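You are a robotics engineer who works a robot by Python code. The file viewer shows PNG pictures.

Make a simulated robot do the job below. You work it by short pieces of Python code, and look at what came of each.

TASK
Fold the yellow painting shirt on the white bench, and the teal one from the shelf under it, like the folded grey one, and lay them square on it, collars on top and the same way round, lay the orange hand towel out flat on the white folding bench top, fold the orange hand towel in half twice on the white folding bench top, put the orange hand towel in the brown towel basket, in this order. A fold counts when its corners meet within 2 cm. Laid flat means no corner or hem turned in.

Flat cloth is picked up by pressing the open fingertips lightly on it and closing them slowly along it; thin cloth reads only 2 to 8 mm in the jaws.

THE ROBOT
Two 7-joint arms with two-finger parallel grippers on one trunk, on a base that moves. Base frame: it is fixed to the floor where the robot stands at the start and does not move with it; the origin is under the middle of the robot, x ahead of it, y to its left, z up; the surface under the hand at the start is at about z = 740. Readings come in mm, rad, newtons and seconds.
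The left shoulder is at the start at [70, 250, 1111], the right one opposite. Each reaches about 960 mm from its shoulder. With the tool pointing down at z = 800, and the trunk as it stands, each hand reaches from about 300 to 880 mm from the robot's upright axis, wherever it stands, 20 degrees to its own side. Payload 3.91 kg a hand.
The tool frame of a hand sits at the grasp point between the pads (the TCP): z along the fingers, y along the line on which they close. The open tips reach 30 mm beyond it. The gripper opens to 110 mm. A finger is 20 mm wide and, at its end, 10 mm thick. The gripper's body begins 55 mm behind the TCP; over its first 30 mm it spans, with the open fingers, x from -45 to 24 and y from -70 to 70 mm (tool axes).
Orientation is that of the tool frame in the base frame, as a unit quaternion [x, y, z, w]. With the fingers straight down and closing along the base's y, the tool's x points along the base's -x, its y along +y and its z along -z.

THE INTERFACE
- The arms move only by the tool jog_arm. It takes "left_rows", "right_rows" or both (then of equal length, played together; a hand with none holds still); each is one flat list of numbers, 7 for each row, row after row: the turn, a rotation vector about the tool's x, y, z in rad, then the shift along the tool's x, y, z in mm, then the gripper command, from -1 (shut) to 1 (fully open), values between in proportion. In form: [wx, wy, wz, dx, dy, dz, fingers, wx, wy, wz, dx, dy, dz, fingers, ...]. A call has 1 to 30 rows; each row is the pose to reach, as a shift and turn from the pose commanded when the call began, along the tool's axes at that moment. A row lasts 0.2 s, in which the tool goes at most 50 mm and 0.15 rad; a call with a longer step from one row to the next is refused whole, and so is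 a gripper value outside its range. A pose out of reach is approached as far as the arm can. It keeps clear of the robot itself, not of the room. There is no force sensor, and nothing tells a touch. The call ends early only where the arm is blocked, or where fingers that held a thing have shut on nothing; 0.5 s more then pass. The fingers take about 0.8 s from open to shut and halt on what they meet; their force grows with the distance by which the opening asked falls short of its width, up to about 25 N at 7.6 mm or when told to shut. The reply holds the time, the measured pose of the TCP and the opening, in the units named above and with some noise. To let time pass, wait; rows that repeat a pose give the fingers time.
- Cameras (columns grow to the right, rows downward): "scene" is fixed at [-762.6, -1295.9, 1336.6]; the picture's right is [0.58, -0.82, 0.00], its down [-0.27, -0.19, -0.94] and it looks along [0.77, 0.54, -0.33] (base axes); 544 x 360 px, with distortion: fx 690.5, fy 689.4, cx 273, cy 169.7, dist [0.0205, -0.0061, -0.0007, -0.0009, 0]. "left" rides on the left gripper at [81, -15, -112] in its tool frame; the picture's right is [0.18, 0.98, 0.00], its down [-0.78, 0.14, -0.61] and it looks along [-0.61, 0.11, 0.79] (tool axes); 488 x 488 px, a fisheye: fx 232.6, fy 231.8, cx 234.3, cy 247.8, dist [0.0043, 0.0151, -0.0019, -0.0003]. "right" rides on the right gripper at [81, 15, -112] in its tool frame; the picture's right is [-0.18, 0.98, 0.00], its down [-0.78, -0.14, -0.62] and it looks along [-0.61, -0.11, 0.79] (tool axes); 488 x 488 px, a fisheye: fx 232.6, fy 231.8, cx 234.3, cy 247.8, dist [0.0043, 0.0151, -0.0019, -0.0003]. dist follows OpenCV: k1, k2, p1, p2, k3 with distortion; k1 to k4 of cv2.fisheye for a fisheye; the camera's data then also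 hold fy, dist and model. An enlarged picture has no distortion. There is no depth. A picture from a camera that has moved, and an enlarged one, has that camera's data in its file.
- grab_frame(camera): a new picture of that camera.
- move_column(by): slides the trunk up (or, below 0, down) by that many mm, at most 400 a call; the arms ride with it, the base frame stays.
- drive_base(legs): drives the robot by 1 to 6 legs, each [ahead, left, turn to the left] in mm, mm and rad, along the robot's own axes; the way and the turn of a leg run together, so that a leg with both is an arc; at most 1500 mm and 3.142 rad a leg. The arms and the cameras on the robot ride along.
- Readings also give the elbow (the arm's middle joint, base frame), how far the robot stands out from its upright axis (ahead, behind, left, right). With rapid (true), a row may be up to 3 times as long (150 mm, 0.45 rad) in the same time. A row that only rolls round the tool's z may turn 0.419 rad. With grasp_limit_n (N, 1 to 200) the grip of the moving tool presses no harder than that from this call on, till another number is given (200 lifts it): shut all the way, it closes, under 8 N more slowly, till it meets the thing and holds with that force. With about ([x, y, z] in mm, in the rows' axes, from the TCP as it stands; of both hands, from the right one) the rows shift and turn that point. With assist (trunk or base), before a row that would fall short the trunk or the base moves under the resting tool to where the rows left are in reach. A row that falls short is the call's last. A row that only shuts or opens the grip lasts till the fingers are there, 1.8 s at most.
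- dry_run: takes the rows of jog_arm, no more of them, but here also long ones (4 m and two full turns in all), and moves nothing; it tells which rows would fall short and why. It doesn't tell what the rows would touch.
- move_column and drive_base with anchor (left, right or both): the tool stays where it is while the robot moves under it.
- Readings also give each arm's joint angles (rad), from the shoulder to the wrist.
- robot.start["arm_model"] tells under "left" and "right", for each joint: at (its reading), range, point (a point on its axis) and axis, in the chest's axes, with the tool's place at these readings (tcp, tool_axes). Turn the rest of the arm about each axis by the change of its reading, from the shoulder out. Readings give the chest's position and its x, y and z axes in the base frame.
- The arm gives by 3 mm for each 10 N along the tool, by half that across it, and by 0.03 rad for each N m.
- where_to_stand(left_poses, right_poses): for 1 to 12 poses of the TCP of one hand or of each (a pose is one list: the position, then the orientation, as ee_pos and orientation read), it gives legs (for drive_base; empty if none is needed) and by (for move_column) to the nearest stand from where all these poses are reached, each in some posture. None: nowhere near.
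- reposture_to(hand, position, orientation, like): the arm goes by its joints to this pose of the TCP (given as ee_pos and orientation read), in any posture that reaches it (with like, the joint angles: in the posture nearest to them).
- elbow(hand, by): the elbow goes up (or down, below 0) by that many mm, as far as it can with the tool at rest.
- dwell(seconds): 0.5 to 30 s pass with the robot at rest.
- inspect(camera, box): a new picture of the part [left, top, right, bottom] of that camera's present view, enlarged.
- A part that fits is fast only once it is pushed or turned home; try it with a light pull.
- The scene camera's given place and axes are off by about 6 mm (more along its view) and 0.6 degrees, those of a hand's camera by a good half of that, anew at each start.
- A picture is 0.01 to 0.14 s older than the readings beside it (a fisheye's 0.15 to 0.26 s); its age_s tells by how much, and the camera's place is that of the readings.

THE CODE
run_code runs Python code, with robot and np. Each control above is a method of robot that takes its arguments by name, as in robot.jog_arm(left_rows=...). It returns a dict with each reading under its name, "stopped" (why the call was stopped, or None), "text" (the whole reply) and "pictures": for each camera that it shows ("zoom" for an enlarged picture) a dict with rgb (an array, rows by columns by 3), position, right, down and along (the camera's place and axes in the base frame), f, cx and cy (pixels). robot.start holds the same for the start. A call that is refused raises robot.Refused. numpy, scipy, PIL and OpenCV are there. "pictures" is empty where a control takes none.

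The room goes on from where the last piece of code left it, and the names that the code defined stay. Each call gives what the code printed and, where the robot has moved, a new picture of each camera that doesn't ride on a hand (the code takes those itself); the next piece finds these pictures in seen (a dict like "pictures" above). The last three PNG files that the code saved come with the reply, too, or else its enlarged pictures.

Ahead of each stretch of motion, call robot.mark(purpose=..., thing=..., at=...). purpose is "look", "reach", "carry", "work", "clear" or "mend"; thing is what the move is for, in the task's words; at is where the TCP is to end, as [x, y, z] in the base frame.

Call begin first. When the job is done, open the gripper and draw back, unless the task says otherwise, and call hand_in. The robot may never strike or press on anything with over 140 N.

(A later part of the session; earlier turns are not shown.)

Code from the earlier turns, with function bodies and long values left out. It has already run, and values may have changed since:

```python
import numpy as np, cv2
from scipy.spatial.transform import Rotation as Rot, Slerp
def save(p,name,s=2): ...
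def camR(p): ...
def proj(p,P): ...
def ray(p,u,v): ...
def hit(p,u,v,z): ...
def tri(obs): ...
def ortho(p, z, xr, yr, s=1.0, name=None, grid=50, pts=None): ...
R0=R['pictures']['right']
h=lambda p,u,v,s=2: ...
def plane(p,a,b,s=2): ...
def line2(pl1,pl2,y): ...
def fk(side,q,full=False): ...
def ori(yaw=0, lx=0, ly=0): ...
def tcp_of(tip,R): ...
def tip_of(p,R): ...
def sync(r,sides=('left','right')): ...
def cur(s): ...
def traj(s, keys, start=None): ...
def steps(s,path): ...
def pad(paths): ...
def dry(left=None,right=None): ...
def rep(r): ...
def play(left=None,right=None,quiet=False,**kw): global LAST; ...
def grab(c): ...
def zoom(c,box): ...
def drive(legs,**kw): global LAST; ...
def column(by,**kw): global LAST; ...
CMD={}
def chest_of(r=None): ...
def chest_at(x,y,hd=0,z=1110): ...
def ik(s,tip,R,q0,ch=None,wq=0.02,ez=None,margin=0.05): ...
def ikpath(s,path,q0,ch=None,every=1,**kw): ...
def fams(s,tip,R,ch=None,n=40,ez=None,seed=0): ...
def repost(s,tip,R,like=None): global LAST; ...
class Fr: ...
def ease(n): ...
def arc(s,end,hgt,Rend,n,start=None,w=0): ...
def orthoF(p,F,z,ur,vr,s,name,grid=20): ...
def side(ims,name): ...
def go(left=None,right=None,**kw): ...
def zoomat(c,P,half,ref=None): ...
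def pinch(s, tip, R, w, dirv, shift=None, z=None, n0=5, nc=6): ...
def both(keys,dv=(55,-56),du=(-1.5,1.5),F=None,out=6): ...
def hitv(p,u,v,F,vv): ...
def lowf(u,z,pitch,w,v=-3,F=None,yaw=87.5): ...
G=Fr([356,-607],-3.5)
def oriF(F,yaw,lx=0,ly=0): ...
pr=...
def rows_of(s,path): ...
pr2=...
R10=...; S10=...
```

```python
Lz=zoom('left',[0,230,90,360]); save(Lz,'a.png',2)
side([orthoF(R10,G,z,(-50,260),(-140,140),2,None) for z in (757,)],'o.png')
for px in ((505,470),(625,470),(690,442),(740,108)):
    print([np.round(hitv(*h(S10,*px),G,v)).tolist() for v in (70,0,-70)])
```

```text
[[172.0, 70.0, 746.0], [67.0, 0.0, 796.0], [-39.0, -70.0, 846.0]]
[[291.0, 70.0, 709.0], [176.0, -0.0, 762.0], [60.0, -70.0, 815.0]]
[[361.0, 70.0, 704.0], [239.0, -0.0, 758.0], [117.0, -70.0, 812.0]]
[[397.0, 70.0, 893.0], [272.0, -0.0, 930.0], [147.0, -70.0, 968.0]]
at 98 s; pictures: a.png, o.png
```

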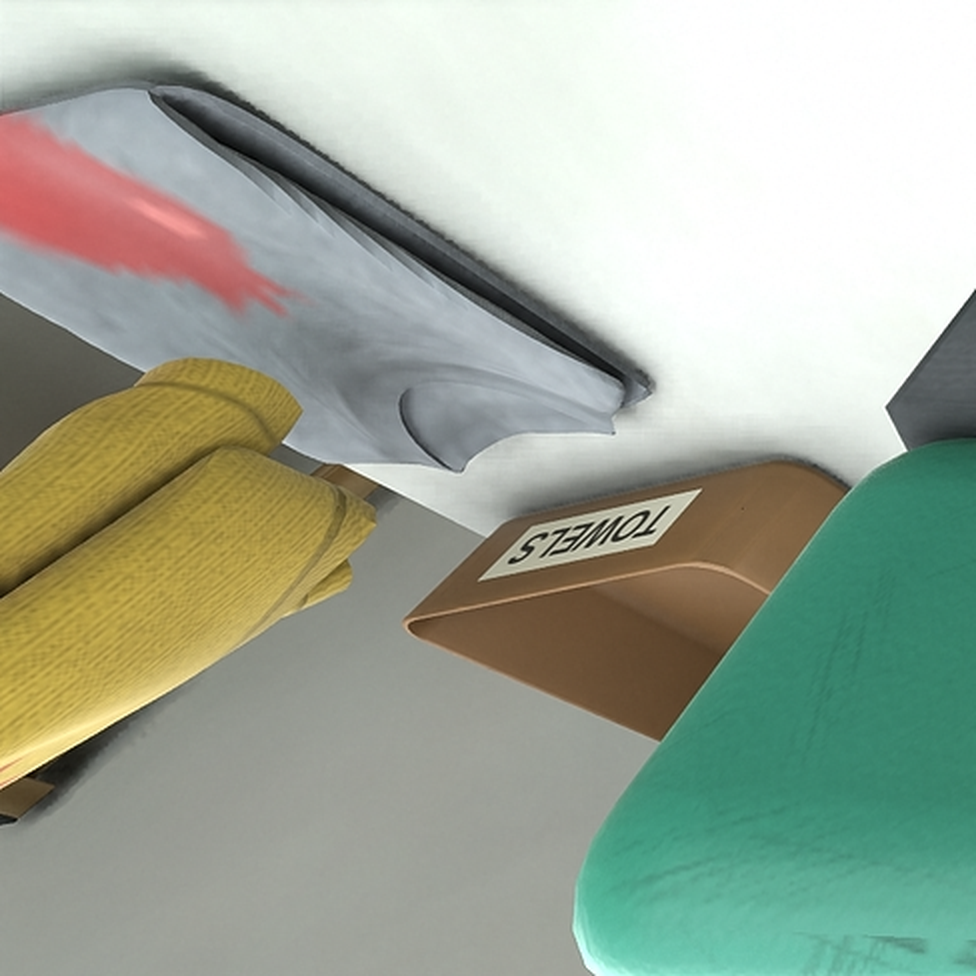

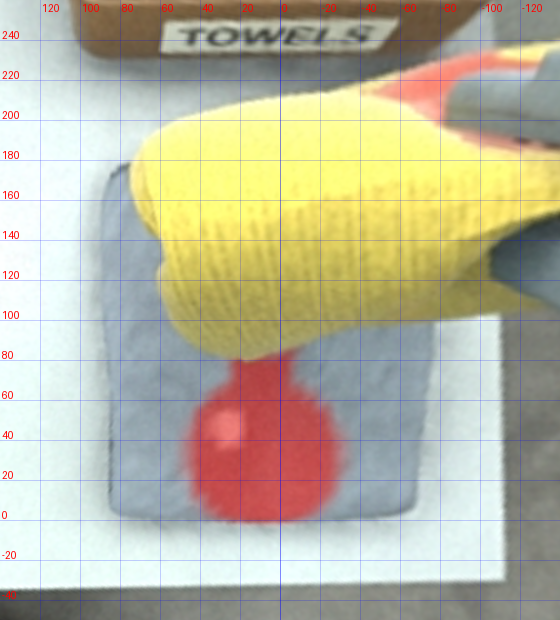

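```python
for nm,px in dict(hem1=(170,360),hem2=(302,410),sh=(245,448),collar=(375,515),collar2=(350,575),greyc=(650,388),greyf=(150,92),greysh=(613,430)).items():
    print(nm,[np.round(hitv(*h(Lz,*px),G,v)).tolist() for v in (80,50,0,-50)])
print(tri([h(Lz,150,92),h(S10,307,560)]))
```

```text
hem1 [[79.0, 80.0, 812.0], [85.0, 50.0, 801.0], [94.0, -0.0, 782.0], [104.0, -50.0, 763.0]]
hem2 [[113.0, 80.0, 807.0], [120.0, 50.0, 796.0], [133.0, -0.0, 776.0], [146.0, -50.0, 757.0]]
sh [[112.0, 80.0, 823.0], [119.0, 50.0, 813.0], [132.0, 0.0, 795.0], [145.0, -50.0, 777.0]]
collar [[153.0, 80.0, 824.0], [163.0, 50.0, 813.0], [180.0, -0.0, 795.0], [196.0, -50.0, 777.0]]
collar2 [[162.0, 80.0, 842.0], [173.0, 50.0, 832.0], [190.0, 0.0, 816.0], [208.0, -50.0, 799.0]]
greyc [[188.0, 80.0, 742.0], [199.0, 50.0, 727.0], [219.0, -0.0, 701.0], [239.0, -50.0, 675.0]]
greyf [[12.0, 80.0, 752.0], [14.0, 50.0, 737.0], [17.0, -0.0, 713.0], [20.0, -50.0, 688.0]]
greysh [[189.0, 80.0, 763.0], [201.0, 50.0, 749.0], [221.0, 0.0, 725.0], [241.0, -50.0, 702.0]]
(array([ 371.95102297, -533.06802953,  748.7055347 ]), [1.1, 1.1])
at 98 s; pictures: none, as the robot has not moved
```

```python
robot.mark(purpose='carry',thing='yellow painting shirt',at=list(G.w(60,6,835)))
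pr=traj('right',[(7,G.w(250,6,955),oriF(G,-90,-48),0),(3,G.w(240,6,912),oriF(G,-90,-52),0),(4,G.w(175,6,868),oriF(G,-90,-58),0),(4,G.w(112,6,828),oriF(G,-90,-64),0)])
if go(None,pr):
    R11=grab('right'); save(R11,'r.png'); S11=zoom('scene',[270,120,450,250]); save(S11,'s.png'); Lz=zoom('left',[0,230,90,360]); save(Lz,'l.png',1.5)
```

```text
rows 18 {'right': [25.386, 0.057]}
every row is in reach
left tip [446.8 -23.4 870.7] err [-0.6 -0.1  0.7] rot err 0.006 w 59.4 q [ 1.47  0.63 -1.46  1.44  1.48 -1.62  0.29] elb [ 174.  230. 1078.]
right tip [ 467.7 -607.   827.4] err [-0.5  0.8 -0.6] rot err 0.002 w 8.7 q [ 0.61  1.03 -0.86  1.92  0.14 -0.87  2.72] elb [ -24. -824.  936.]
t 103.6 base [-228.2, -239.6, -0.005] chest [-225.8, -239.8, 1108.8] stopped None
at 104 s; pictures: scene, r.png, s.png, l.png
```

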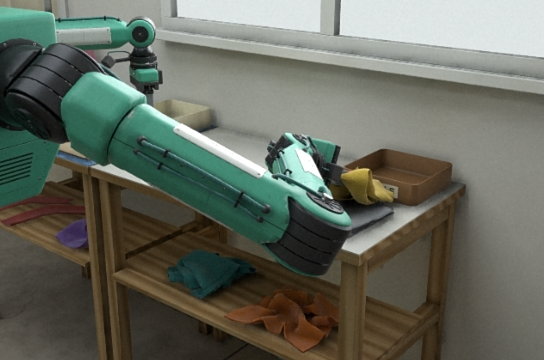

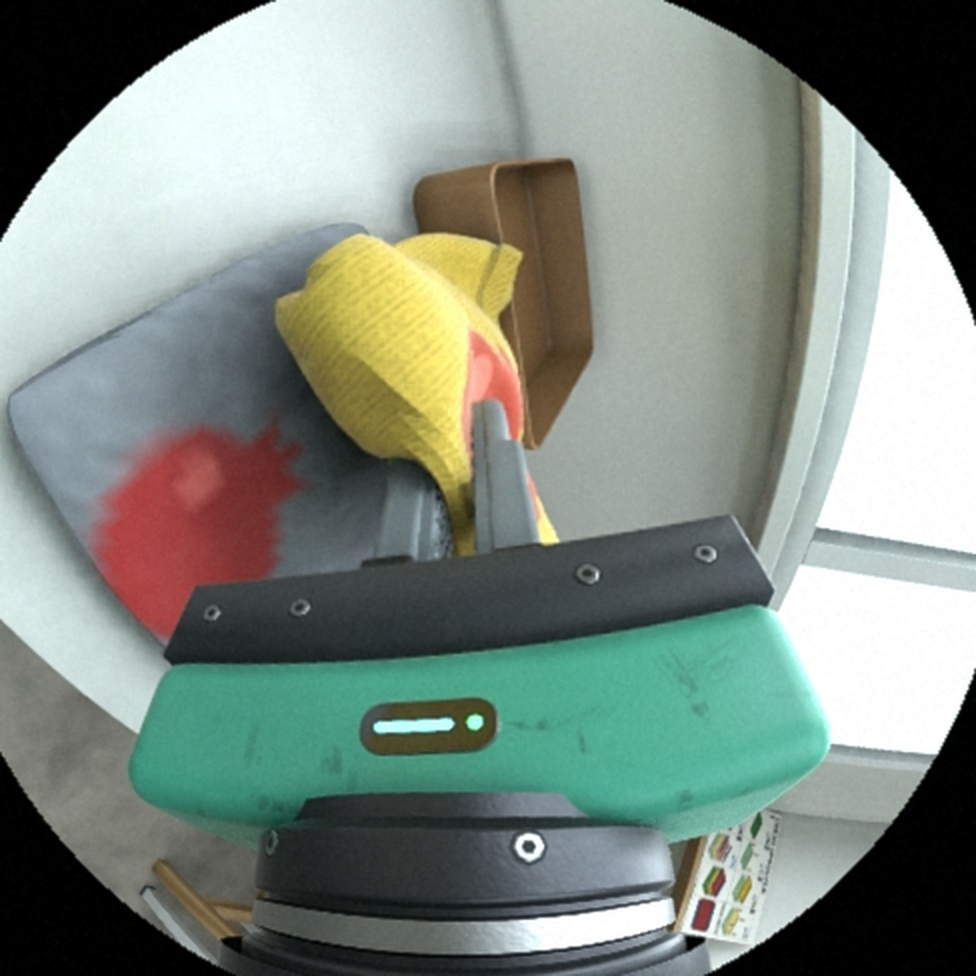

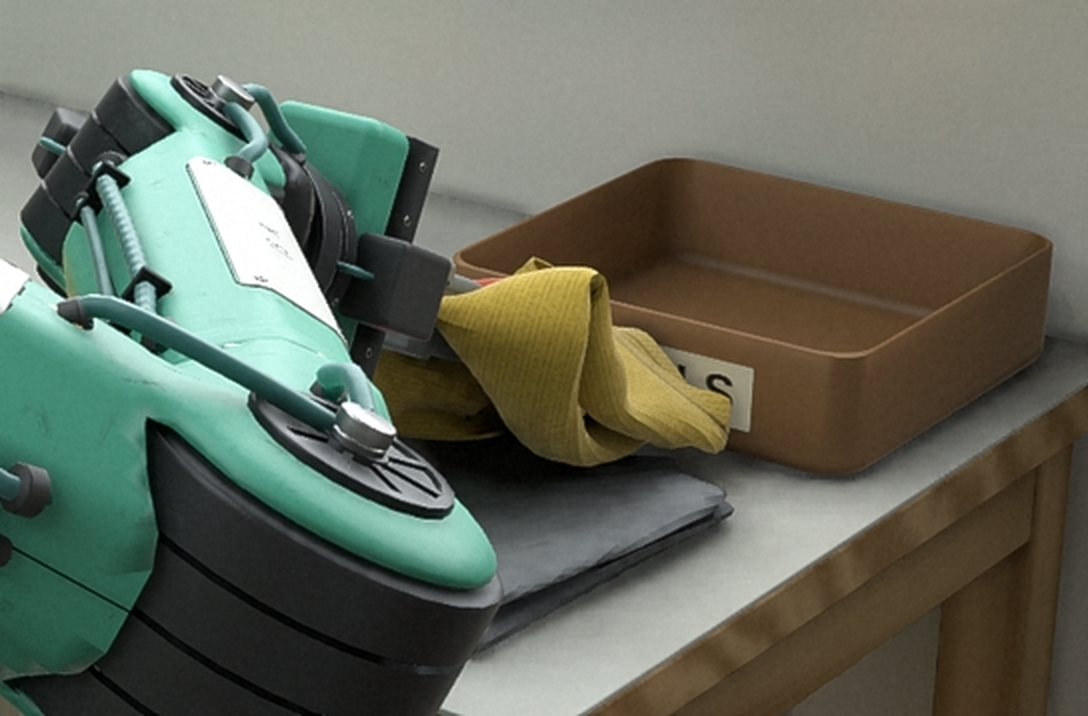

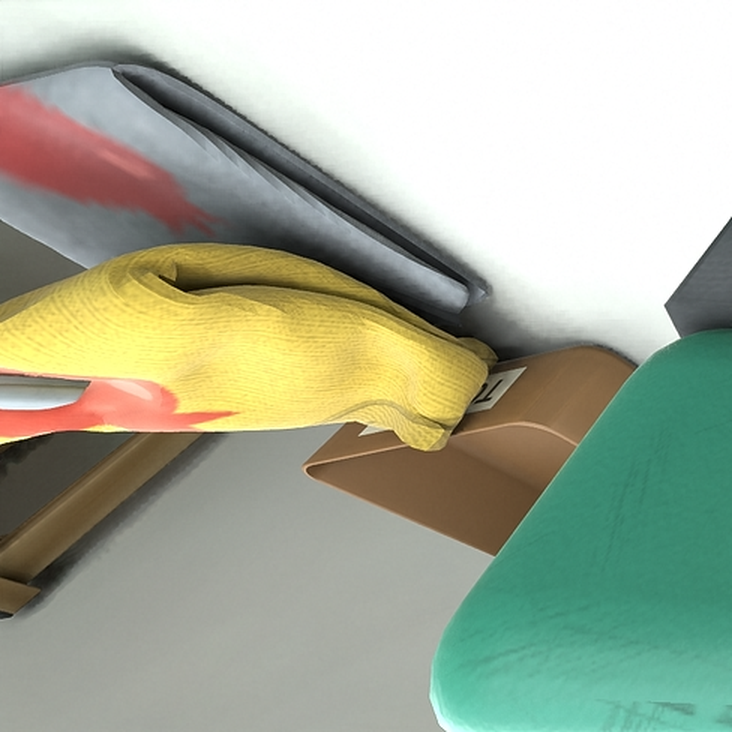

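```python
save(zoom('right',[325,395,405,475]),'a.png'); save(zoom('right',[110,100,290,280]),'b.png'); save(zoom('left',[0,230,60,310]),'c.png')
```

```text
at 104 s; pictures: a.png, b.png, c.png
```

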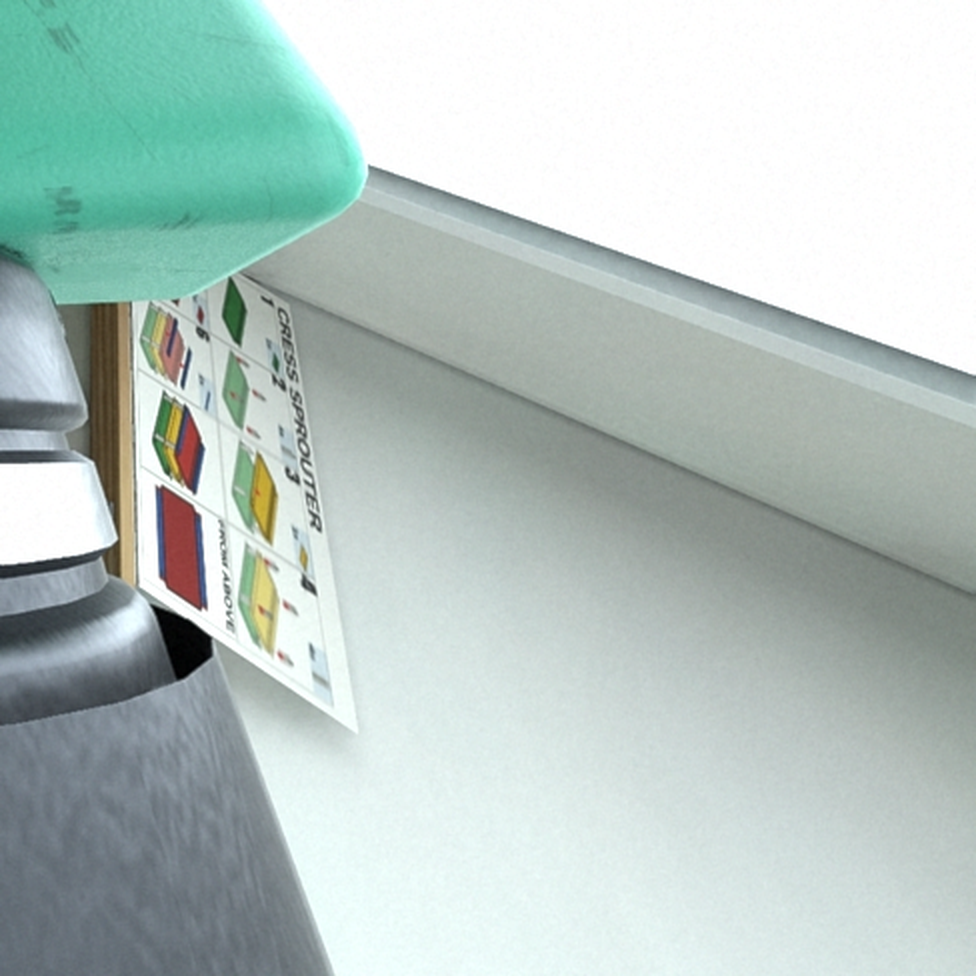

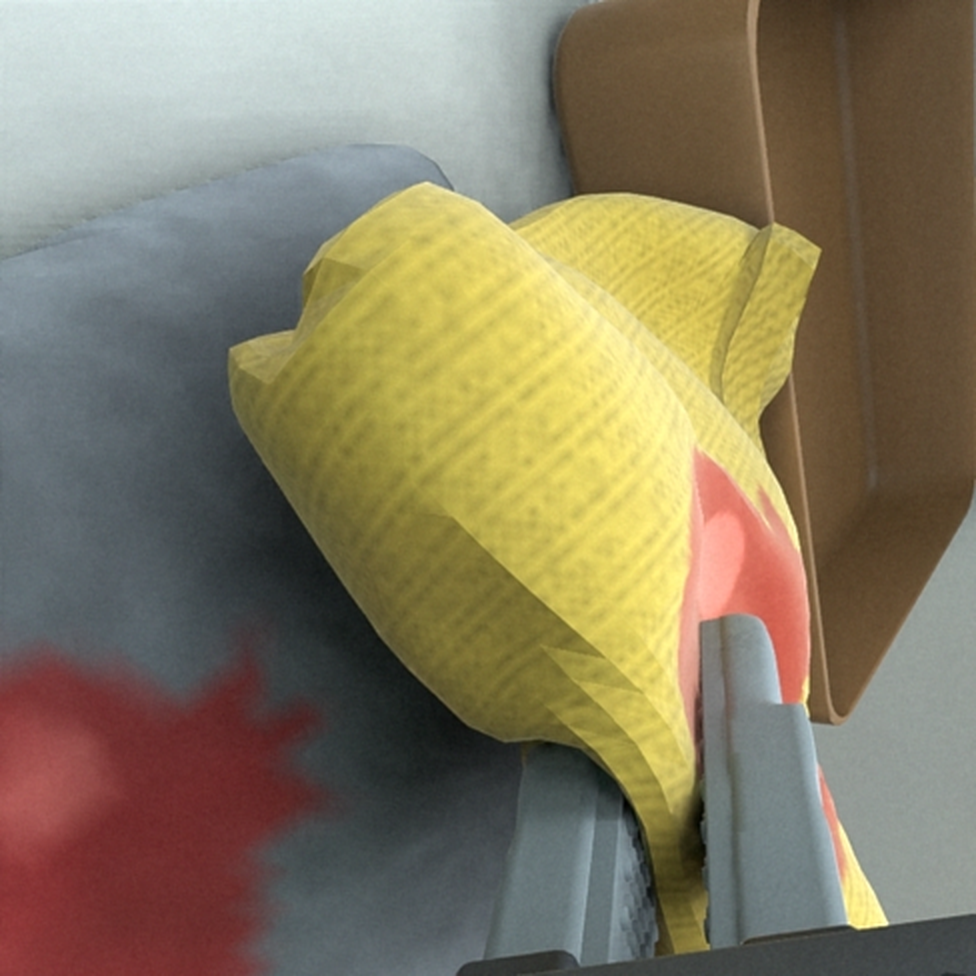

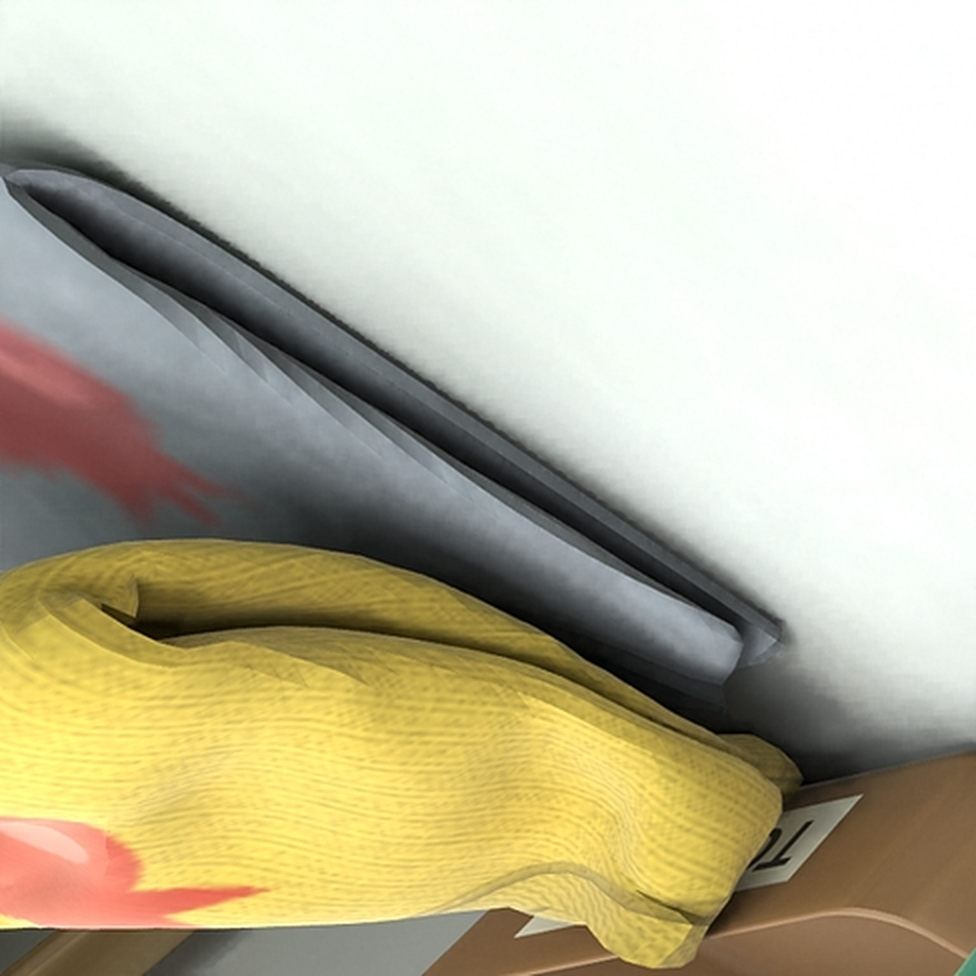

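```python
robot.mark(purpose='carry',thing='yellow painting shirt',at=list(G.w(15,6,795)))
pr=traj('right',[(4,G.w(78,8,800),oriF(G,-90,-66),0),(4,G.w(42,5,783),oriF(G,-90,-68),0)])
if go(None,pr):
    R11=grab('right'); save(R11,'r.png'); S11=zoom('scene',[270,140,430,250]); save(S11,'s.png'); Lz=zoom('left',[0,230,70,320]); save(Lz,'l.png',1.5)
```

```text
rows 8 {'right': [14.765, 0.009]}
every row is in reach
left tip [446.7 -23.2 870.8] err [-0.7  0.1  0.8] rot err 0.006 w 59.4 q [ 1.47  0.63 -1.46  1.44  1.48 -1.62  0.29] elb [ 174.  230. 1077.]
right tip [ 398.4 -603.2  782.5] err [ 0.1  1.4 -0.5] rot err 0.006 w 8.7 q [ 0.1   0.89 -0.43  2.04 -0.1  -0.8   2.62] elb [-118. -795.  852.]
t 105.6 base [-228.2, -239.6, -0.005] chest [-226.3, -239.6, 1107.6] stopped None
at 106 s; pictures: scene, r.png, s.png, l.png
```

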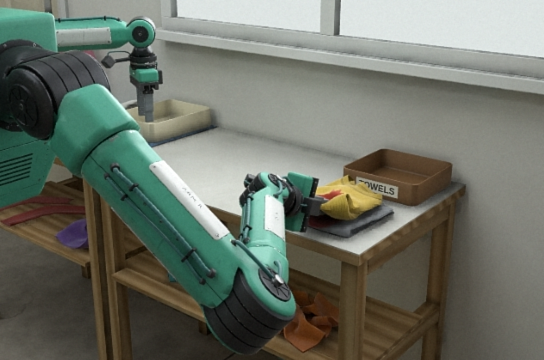

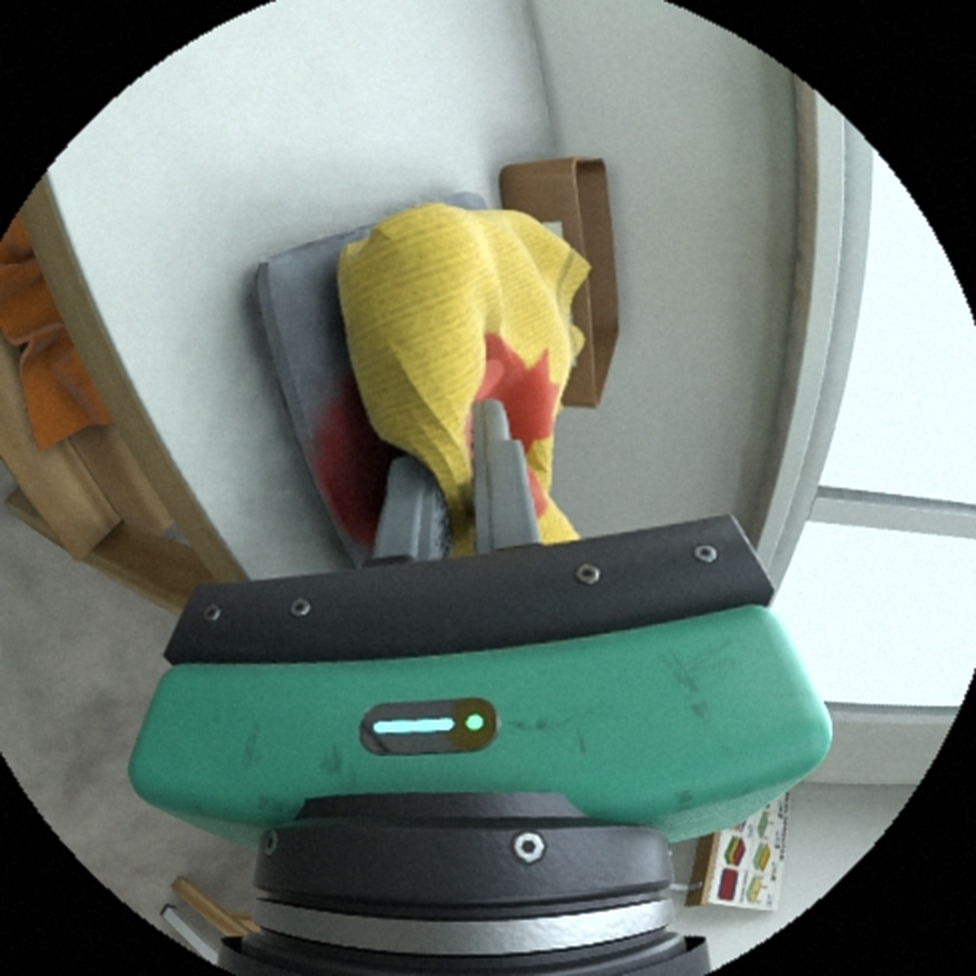

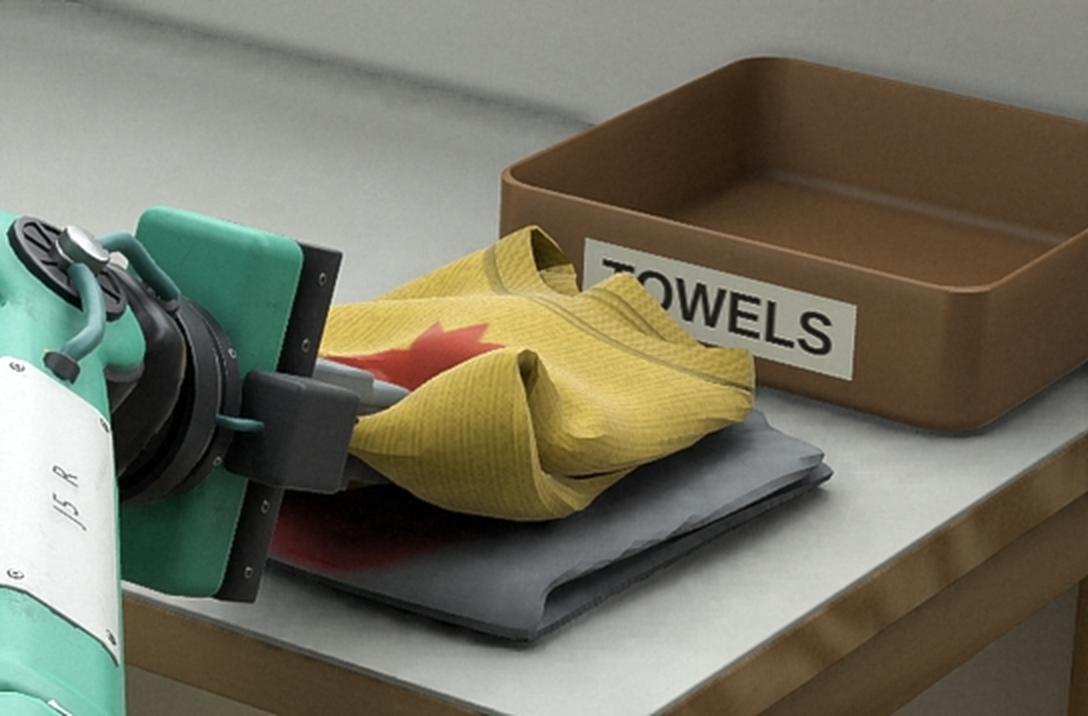

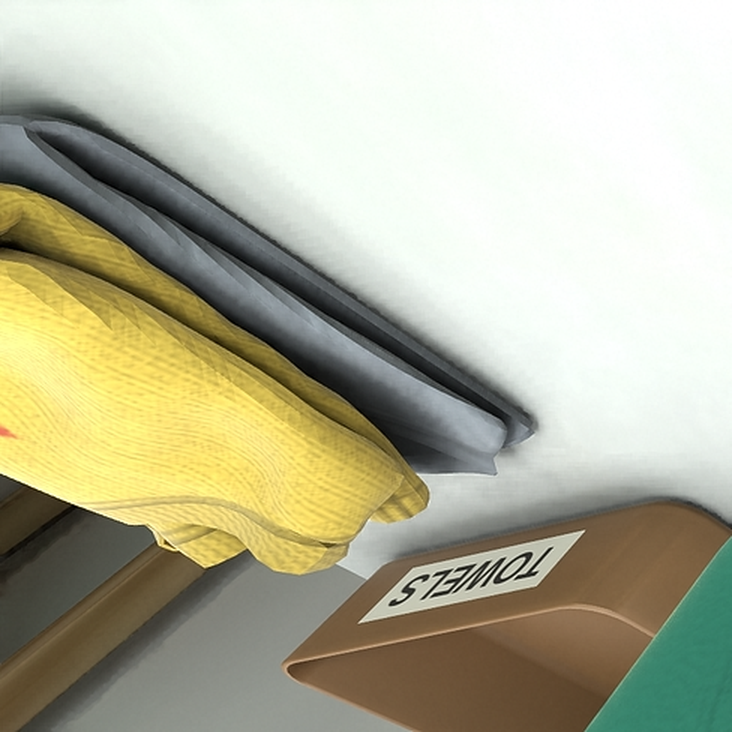

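```python
robot.mark(purpose='clear',thing='yellow painting shirt',at=list(G.w(-20,0,900)))
Rr=oriF(G,-90,-68)
pr=traj('right',[(2,G.w(44,5,787),Rr,24),(4,G.w(-18,5,800),Rr,26),(4,G.w(-35,5,850),oriF(G,-80,-50),30),(10,G.w(20,0,890),oriF(G,-20,-10),40)])
if go(None,pr):
    R12=grab('right'); S12=zoom('scene',[270,140,430,250]); save(S12,'s.png'); Rz=zoomat('right',G.w(90,0,770),85); save(Rz,'r.png')
    side([orthoF(Rz,G,z,(-50,260),(-140,140),2.5,None) for z in (775,)],'o.png')
```

```text
rows 20 {'right': [21.169, 0.124]}
every row is in reach
left tip [447.  -23.2 870.5] err [-0.4  0.1  0.5] rot err 0.006 w 59.4 q [ 1.47  0.63 -1.46  1.45  1.48 -1.62  0.29] elb [ 174.  231. 1078.]
right tip [ 376.2 -607.4  890.3] err [0.3 0.8 0.3] rot err 0.007 w 38.7 q [ 0.94  0.92 -0.71  1.81  1.16 -1.83  1.03] elb [  51. -801.  974.]
t 110.5 base [-228.2, -239.6, -0.005] chest [-225.3, -239.4, 1108.6] stopped None
at 111 s; pictures: scene, s.png, r.png, o.png
```

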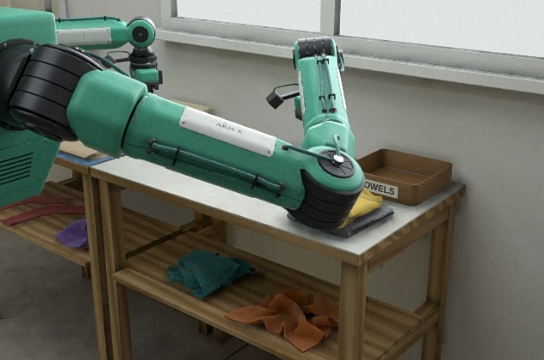

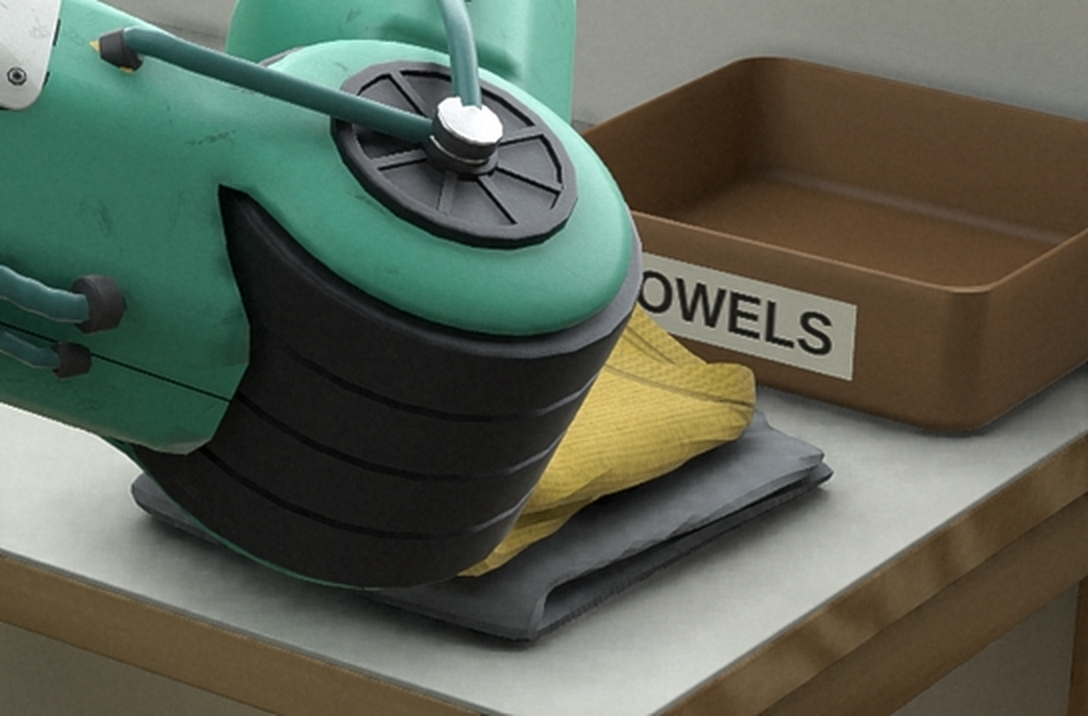

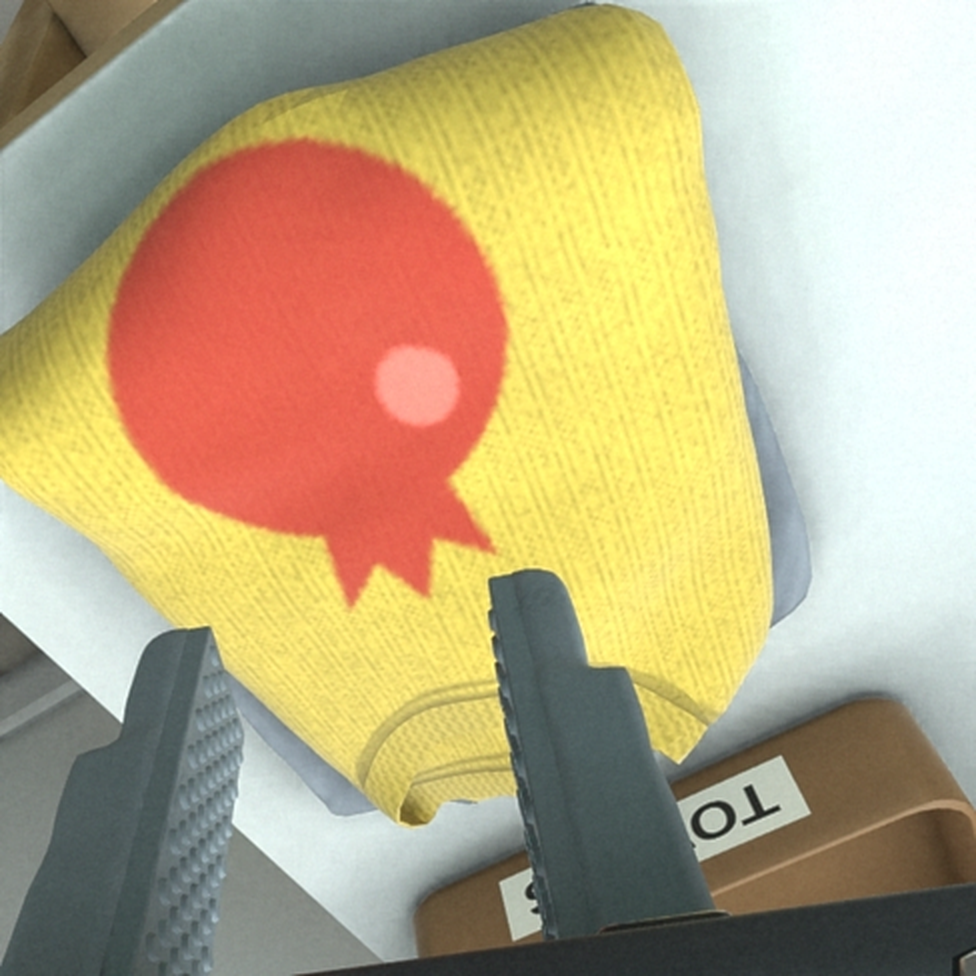

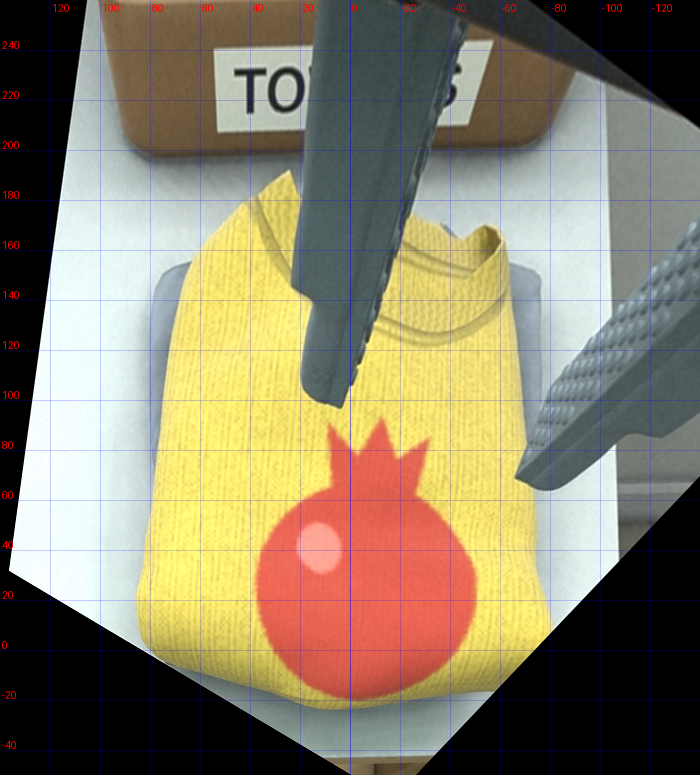

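```python
Lz=zoom('left',[0,235,60,320]); save(Lz,'l.png',2)
def guv(X): return np.r_[G.uv(X),X[2]].round()
X,e=tri([h(S12,752,372),h(Rz,412,826)]); print('neck R',guv(X),e)
X,e=tri([h(S12,830,472),h(Rz,333,810)]); print('grey sh R',guv(X),e)
```

```text
neck R [174. -61. 771.] [1.5, 1.5]
grey sh R [177. -91. 742.] [0.4, 0.4]
at 111 s; pictures: l.png
```

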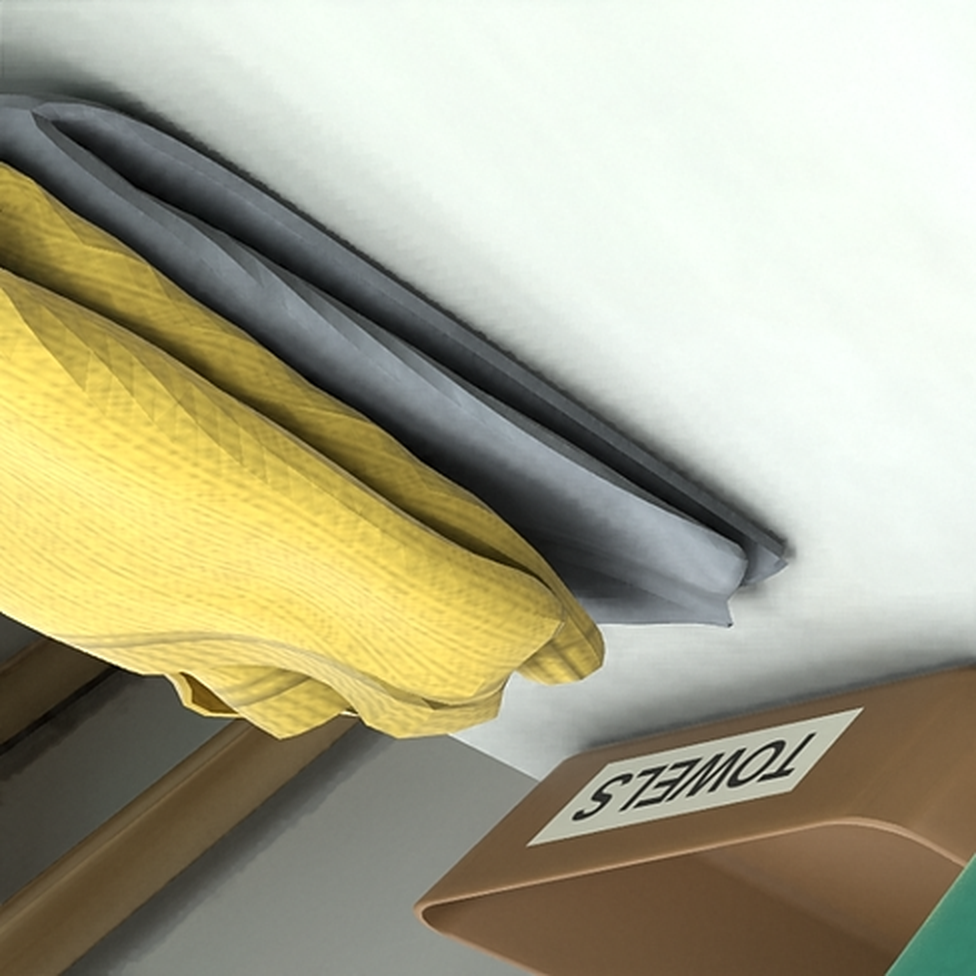

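```python
robot.mark(purpose='mend',thing='yellow painting shirt',at=list(G.w(170,-40,880)))
pr=traj('right',[(9,G.w(100,-30,880),oriF(G,52,-3,-5),40),(10,G.w(175,-55,850),oriF(G,128,6,-14),40)])
if go(None,pr):
    R13=grab('right'); S13=zoom('scene',[280,150,410,245]); save(S13,'s.png'); Rz=zoomat('right',G.w(130,0,770),75); save(Rz,'r.png')
```

```text
rows 19 {'right': [13.226, 0.14]}
every row is in reach
left tip [446.8 -23.2 870.7] err [-0.6  0.1  0.7] rot err 0.006 w 59.4 q [ 1.47  0.63 -1.46  1.45  1.48 -1.62  0.29] elb [ 173.  231. 1079.]
right tip [ 526.7 -671.7  849.4] err [-0.6  0.9 -0.6] rot err 0.006 w 38.7 q [ 1.32  0.58 -0.94  0.65  1.31 -1.77 -2.17] elb [ 173. -697. 1035.]
t 115.4 base [-228.2, -239.6, -0.005] chest [-224.9, -239.5, 1108.7] stopped None
at 115 s; pictures: scene, s.png, r.png
```

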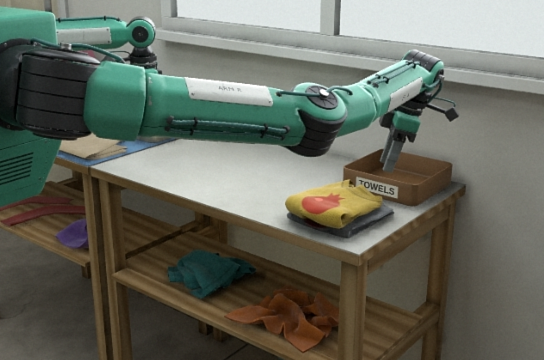

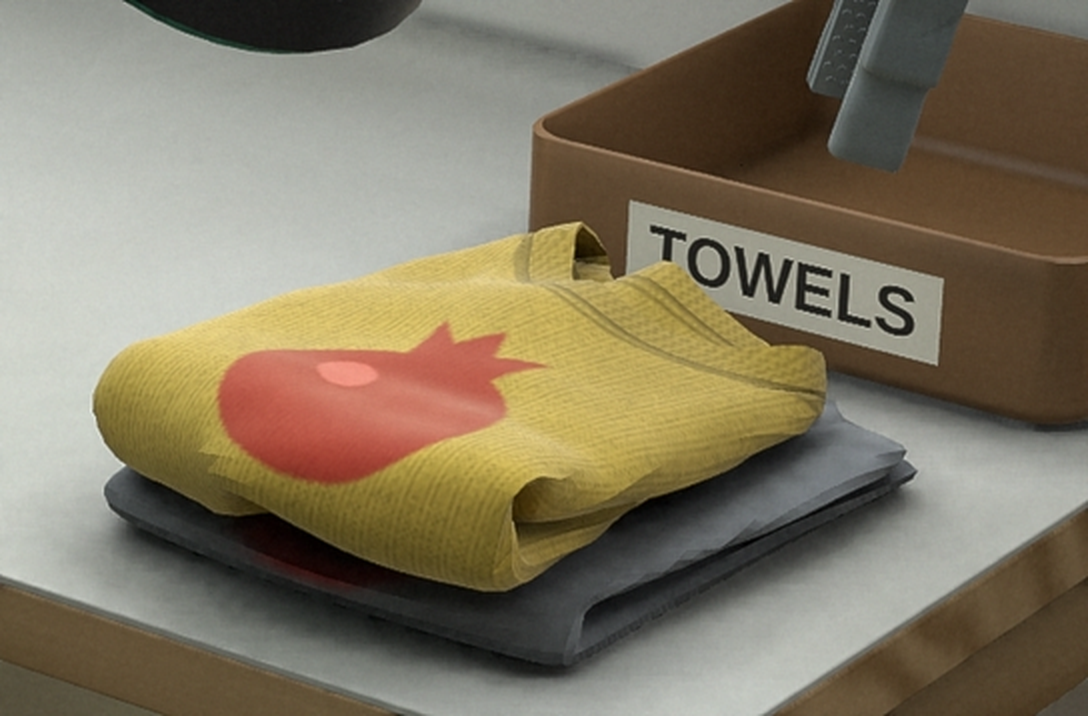

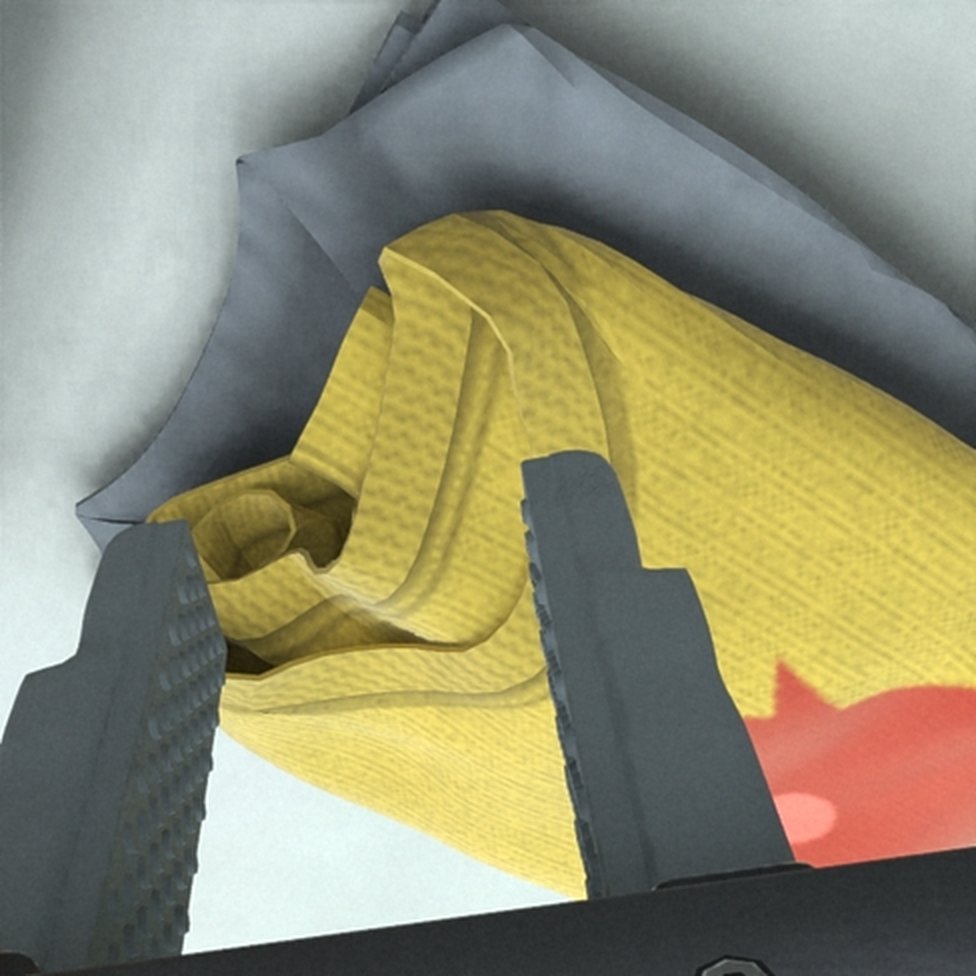

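```python
def flat(s,F,pitch,splay=12):
    sg=1 if s=='left' else -1
    return Rot.from_euler('z',F.deg-sg*splay,degrees=True)*ori(-90*sg,-(90-pitch),0)
for by in (-560,-600):
  ch=chest_at(-228,by)
  for s,sg,q in (('left',1,[1.1,0.3,-1.8,1.8,0,-1.7,0.3]),('right',-1,[1.1,0.3,-1.8,1.8,0,-1.7,0.3])):
    print(s,by)
    keys=[(G.w(-70,sg*70,790),flat(s,G,5)),(G.w(35,sg*55,778),flat(s,G,3)),(G.w(100,sg*55,945),flat(s,G,45)),(G.w(250,sg*55,955),flat(s,G,42)),(G.w(42,sg*55,783),flat(s,G,20))]
    ikpath(s,[(a,b,0) for a,b in keys],q,ch)
for px in ((185,415),(60,588),(95,155)): print(hit(*h(R0,*px),0).round())
```

```text
left -560
0 [ 290. -533.  790.] [ 1.17  0.45 -2.13  2.1  -0.62 -1.59  0.38] e 0.0 0.000 elb [ 173. -149.  958.] wr [  79. -474.  809.]
1 [ 394. -554.  778.] [ 1.22  0.39 -2.07  1.81 -0.57 -1.37  0.49] e 0.0 0.000 elb [ 189. -173.  971.] wr [ 183. -496.  790.]
2 [ 459. -558.  945.] [ 1.57  0.43 -1.6   1.78  0.84 -1.21 -0.34] e 0.0 0.000 elb [ 211. -160. 1112.] wr [ 309. -517. 1101.]
3 [ 609. -567.  955.] [ 1.56  0.26 -1.58  1.24  0.93 -0.97 -0.65] e 0.0 0.000 elb [ 231. -226. 1106.] wr [ 451. -524. 1102.]
4 [ 401. -555.  783.] [ 1.03  0.49 -1.66  1.9  -0.24 -1.18  0.02] e 0.0 0.000 elb [ 150. -139.  924.] wr [ 202. -499.  858.]
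right -560
0 [ 282. -673.  790.] [ 1.16  0.63 -2.16  2.18 -0.69 -1.64  0.41] e 0.0 0.000 elb [  139. -1032.   968.] wr [  65. -705.  809.]
1 [ 388. -664.  778.] [ 1.21  0.58 -2.09  1.92 -0.62 -1.43  0.52] e 0.0 0.000 elb [  158. -1012.   983.] wr [ 170. -696.  790.]
2 [ 452. -668.  945.] [ 1.63  0.66 -1.67  1.92  0.84 -1.2  -0.28] e 0.0 0.000 elb [  167. -1036.  1129.] wr [ 299. -691. 1101.]
3 [ 602. -677.  955.] [ 1.6   0.5  -1.65  1.42  0.93 -0.96 -0.56] e 0.0 0.000 elb [ 199. -982. 1123.] wr [ 440. -701. 1102.]
4 [ 395. -664.  783.] [ 1.08  0.68 -1.73  2.01 -0.27 -1.22  0.14] e 0.0 0.000 elb [  121. -1046.   957.] wr [ 190. -695.  858.]
left -600
0 [ 290. -533.  790.] [ 1.18  0.56 -2.15  2.14 -0.68 -1.54  0.41] e 0.0 0.000 elb [ 156. -149.  968.] wr [  79. -474.  809.]
1 [ 394. -554.  778.] [ 1.23  0.48 -2.08  1.86 -0.62 -1.34  0.51] e 0.0 0.000 elb [ 176. -177.  979.] wr [ 183. -496.  790.]
2 [ 459. -558.  945.] [ 1.62  0.52 -1.66  1.84  0.87 -1.15 -0.34] e 0.0 0.000 elb [ 195. -165. 1127.] wr [ 309. -517. 1101.]
3 [ 609. -567.  955.] [ 1.59  0.34 -1.64  1.3   0.98 -0.92 -0.65] e 0.0 0.000 elb [ 222. -233. 1118.] wr [ 451. -524. 1102.]
4 [ 401. -555.  783.] [ 1.04  0.59 -1.66  1.94 -0.26 -1.13  0.03] e 0.0 0.000 elb [ 134. -143.  934.] wr [ 202. -499.  858.]
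right -600
0 [ 282. -673.  790.] [ 1.15  0.52 -2.14  2.15 -0.64 -1.7   0.39] e 0.0 0.000 elb [  160. -1031.   957.] wr [  65. -705.  809.]
1 [ 388. -664.  778.] [ 1.21  0.48 -2.08  1.88 -0.57 -1.47  0.49] e 0.0 0.000 elb [  175. -1018.   975.] wr [ 170. -696.  790.]
2 [ 452. -668.  945.] [ 1.58  0.56 -1.61  1.88  0.82 -1.27 -0.26] e 0.0 0.000 elb [  188. -1044.  1115.] wr [ 299. -691. 1101.]
3 [ 602. -677.  955.] [ 1.57  0.42 -1.59  1.38  0.89 -1.02 -0.55] e 0.0 0.000 elb [ 212. -993. 1111.] wr [ 440. -701. 1102.]
4 [ 395. -664.  783.] [ 1.07  0.58 -1.72  1.97 -0.25 -1.28  0.12] e 0.0 0.000 elb [  141. -1052.   945.] wr [ 190. -695.  858.]
[  744. -1604.     0.]
[ 1480. -3171.     0.]
[ -131. -1555.     0.]
at 115 s; pictures: none, as the robot has not moved
```

```python
robot.mark(purpose='mend',thing='yellow painting shirt',at=list(G.w(-100,-70,800)))
FL=flat('left',G,12); FRr=flat('right',G,12)
pr=traj('right',[(7,G.w(40,-70,865),oriF(G,110,-35,-8),50),(7,G.w(-70,-72,800),FRr,60)])
pl=traj('left',[(7,[380,-140,865],ori(-70,-38,4),60),(7,G.w(-70,78,800)+[0,280,0],FL,60)])
if go(pl,pr):
    drive([[0,-280,0]],anchor='right')
    La=grab('left'); Ra=grab('right'); Lz=zoomat('left',G.w(20,30,775),75); Rz=zoomat('right',G.w(20,-30,775),75); save(Lz,'l.png'); save(Rz,'r.png')
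```

```text
rows 14 {'left': [30.725, 0.137], 'right': [28.675, 0.107]}
every row is in reach
left tip [ 291.2 -244.4  800.3] err [0.3 0.5 0.3] rot err 0.006 w 59.4 q [ 1.27  0.36 -2.12  2.13 -0.38 -1.63  0.38] elb [201. 134. 987.]
right tip [ 281.9 -673.4  799.9] err [ 0.2  1.2 -0.1] rot err 0.006 w 58.8 q [ 0.26  1.55 -1.11  2.13 -1.1  -0.73  0.82] elb [-146. -889. 1088.]
t 119.3 base [-228.2, -239.6, -0.005] chest [-227.5, -240.6, 1109.0] stopped None
left tip [ 291.4 -522.5  800.4] err [0. 0. 0.] rot err 0.000 w 59.4 q [ 1.27  0.36 -2.12  2.13 -0.38 -1.63  0.38] elb [ 200. -144.  987.]
right tip [ 282.9 -672.   800.4] err [0. 0. 0.] rot err 0.000 w 58.8 q [ 0.41  0.85 -1.22  2.3  -0.68 -1.16 -0.11] elb [  -43. -1057.   857.]
t 125.3 base [-231.8, -519.6, 0.005] chest [-227.0, -519.8, 1108.7] stopped None
at 125 s; pictures: scene, l.png, r.png
```

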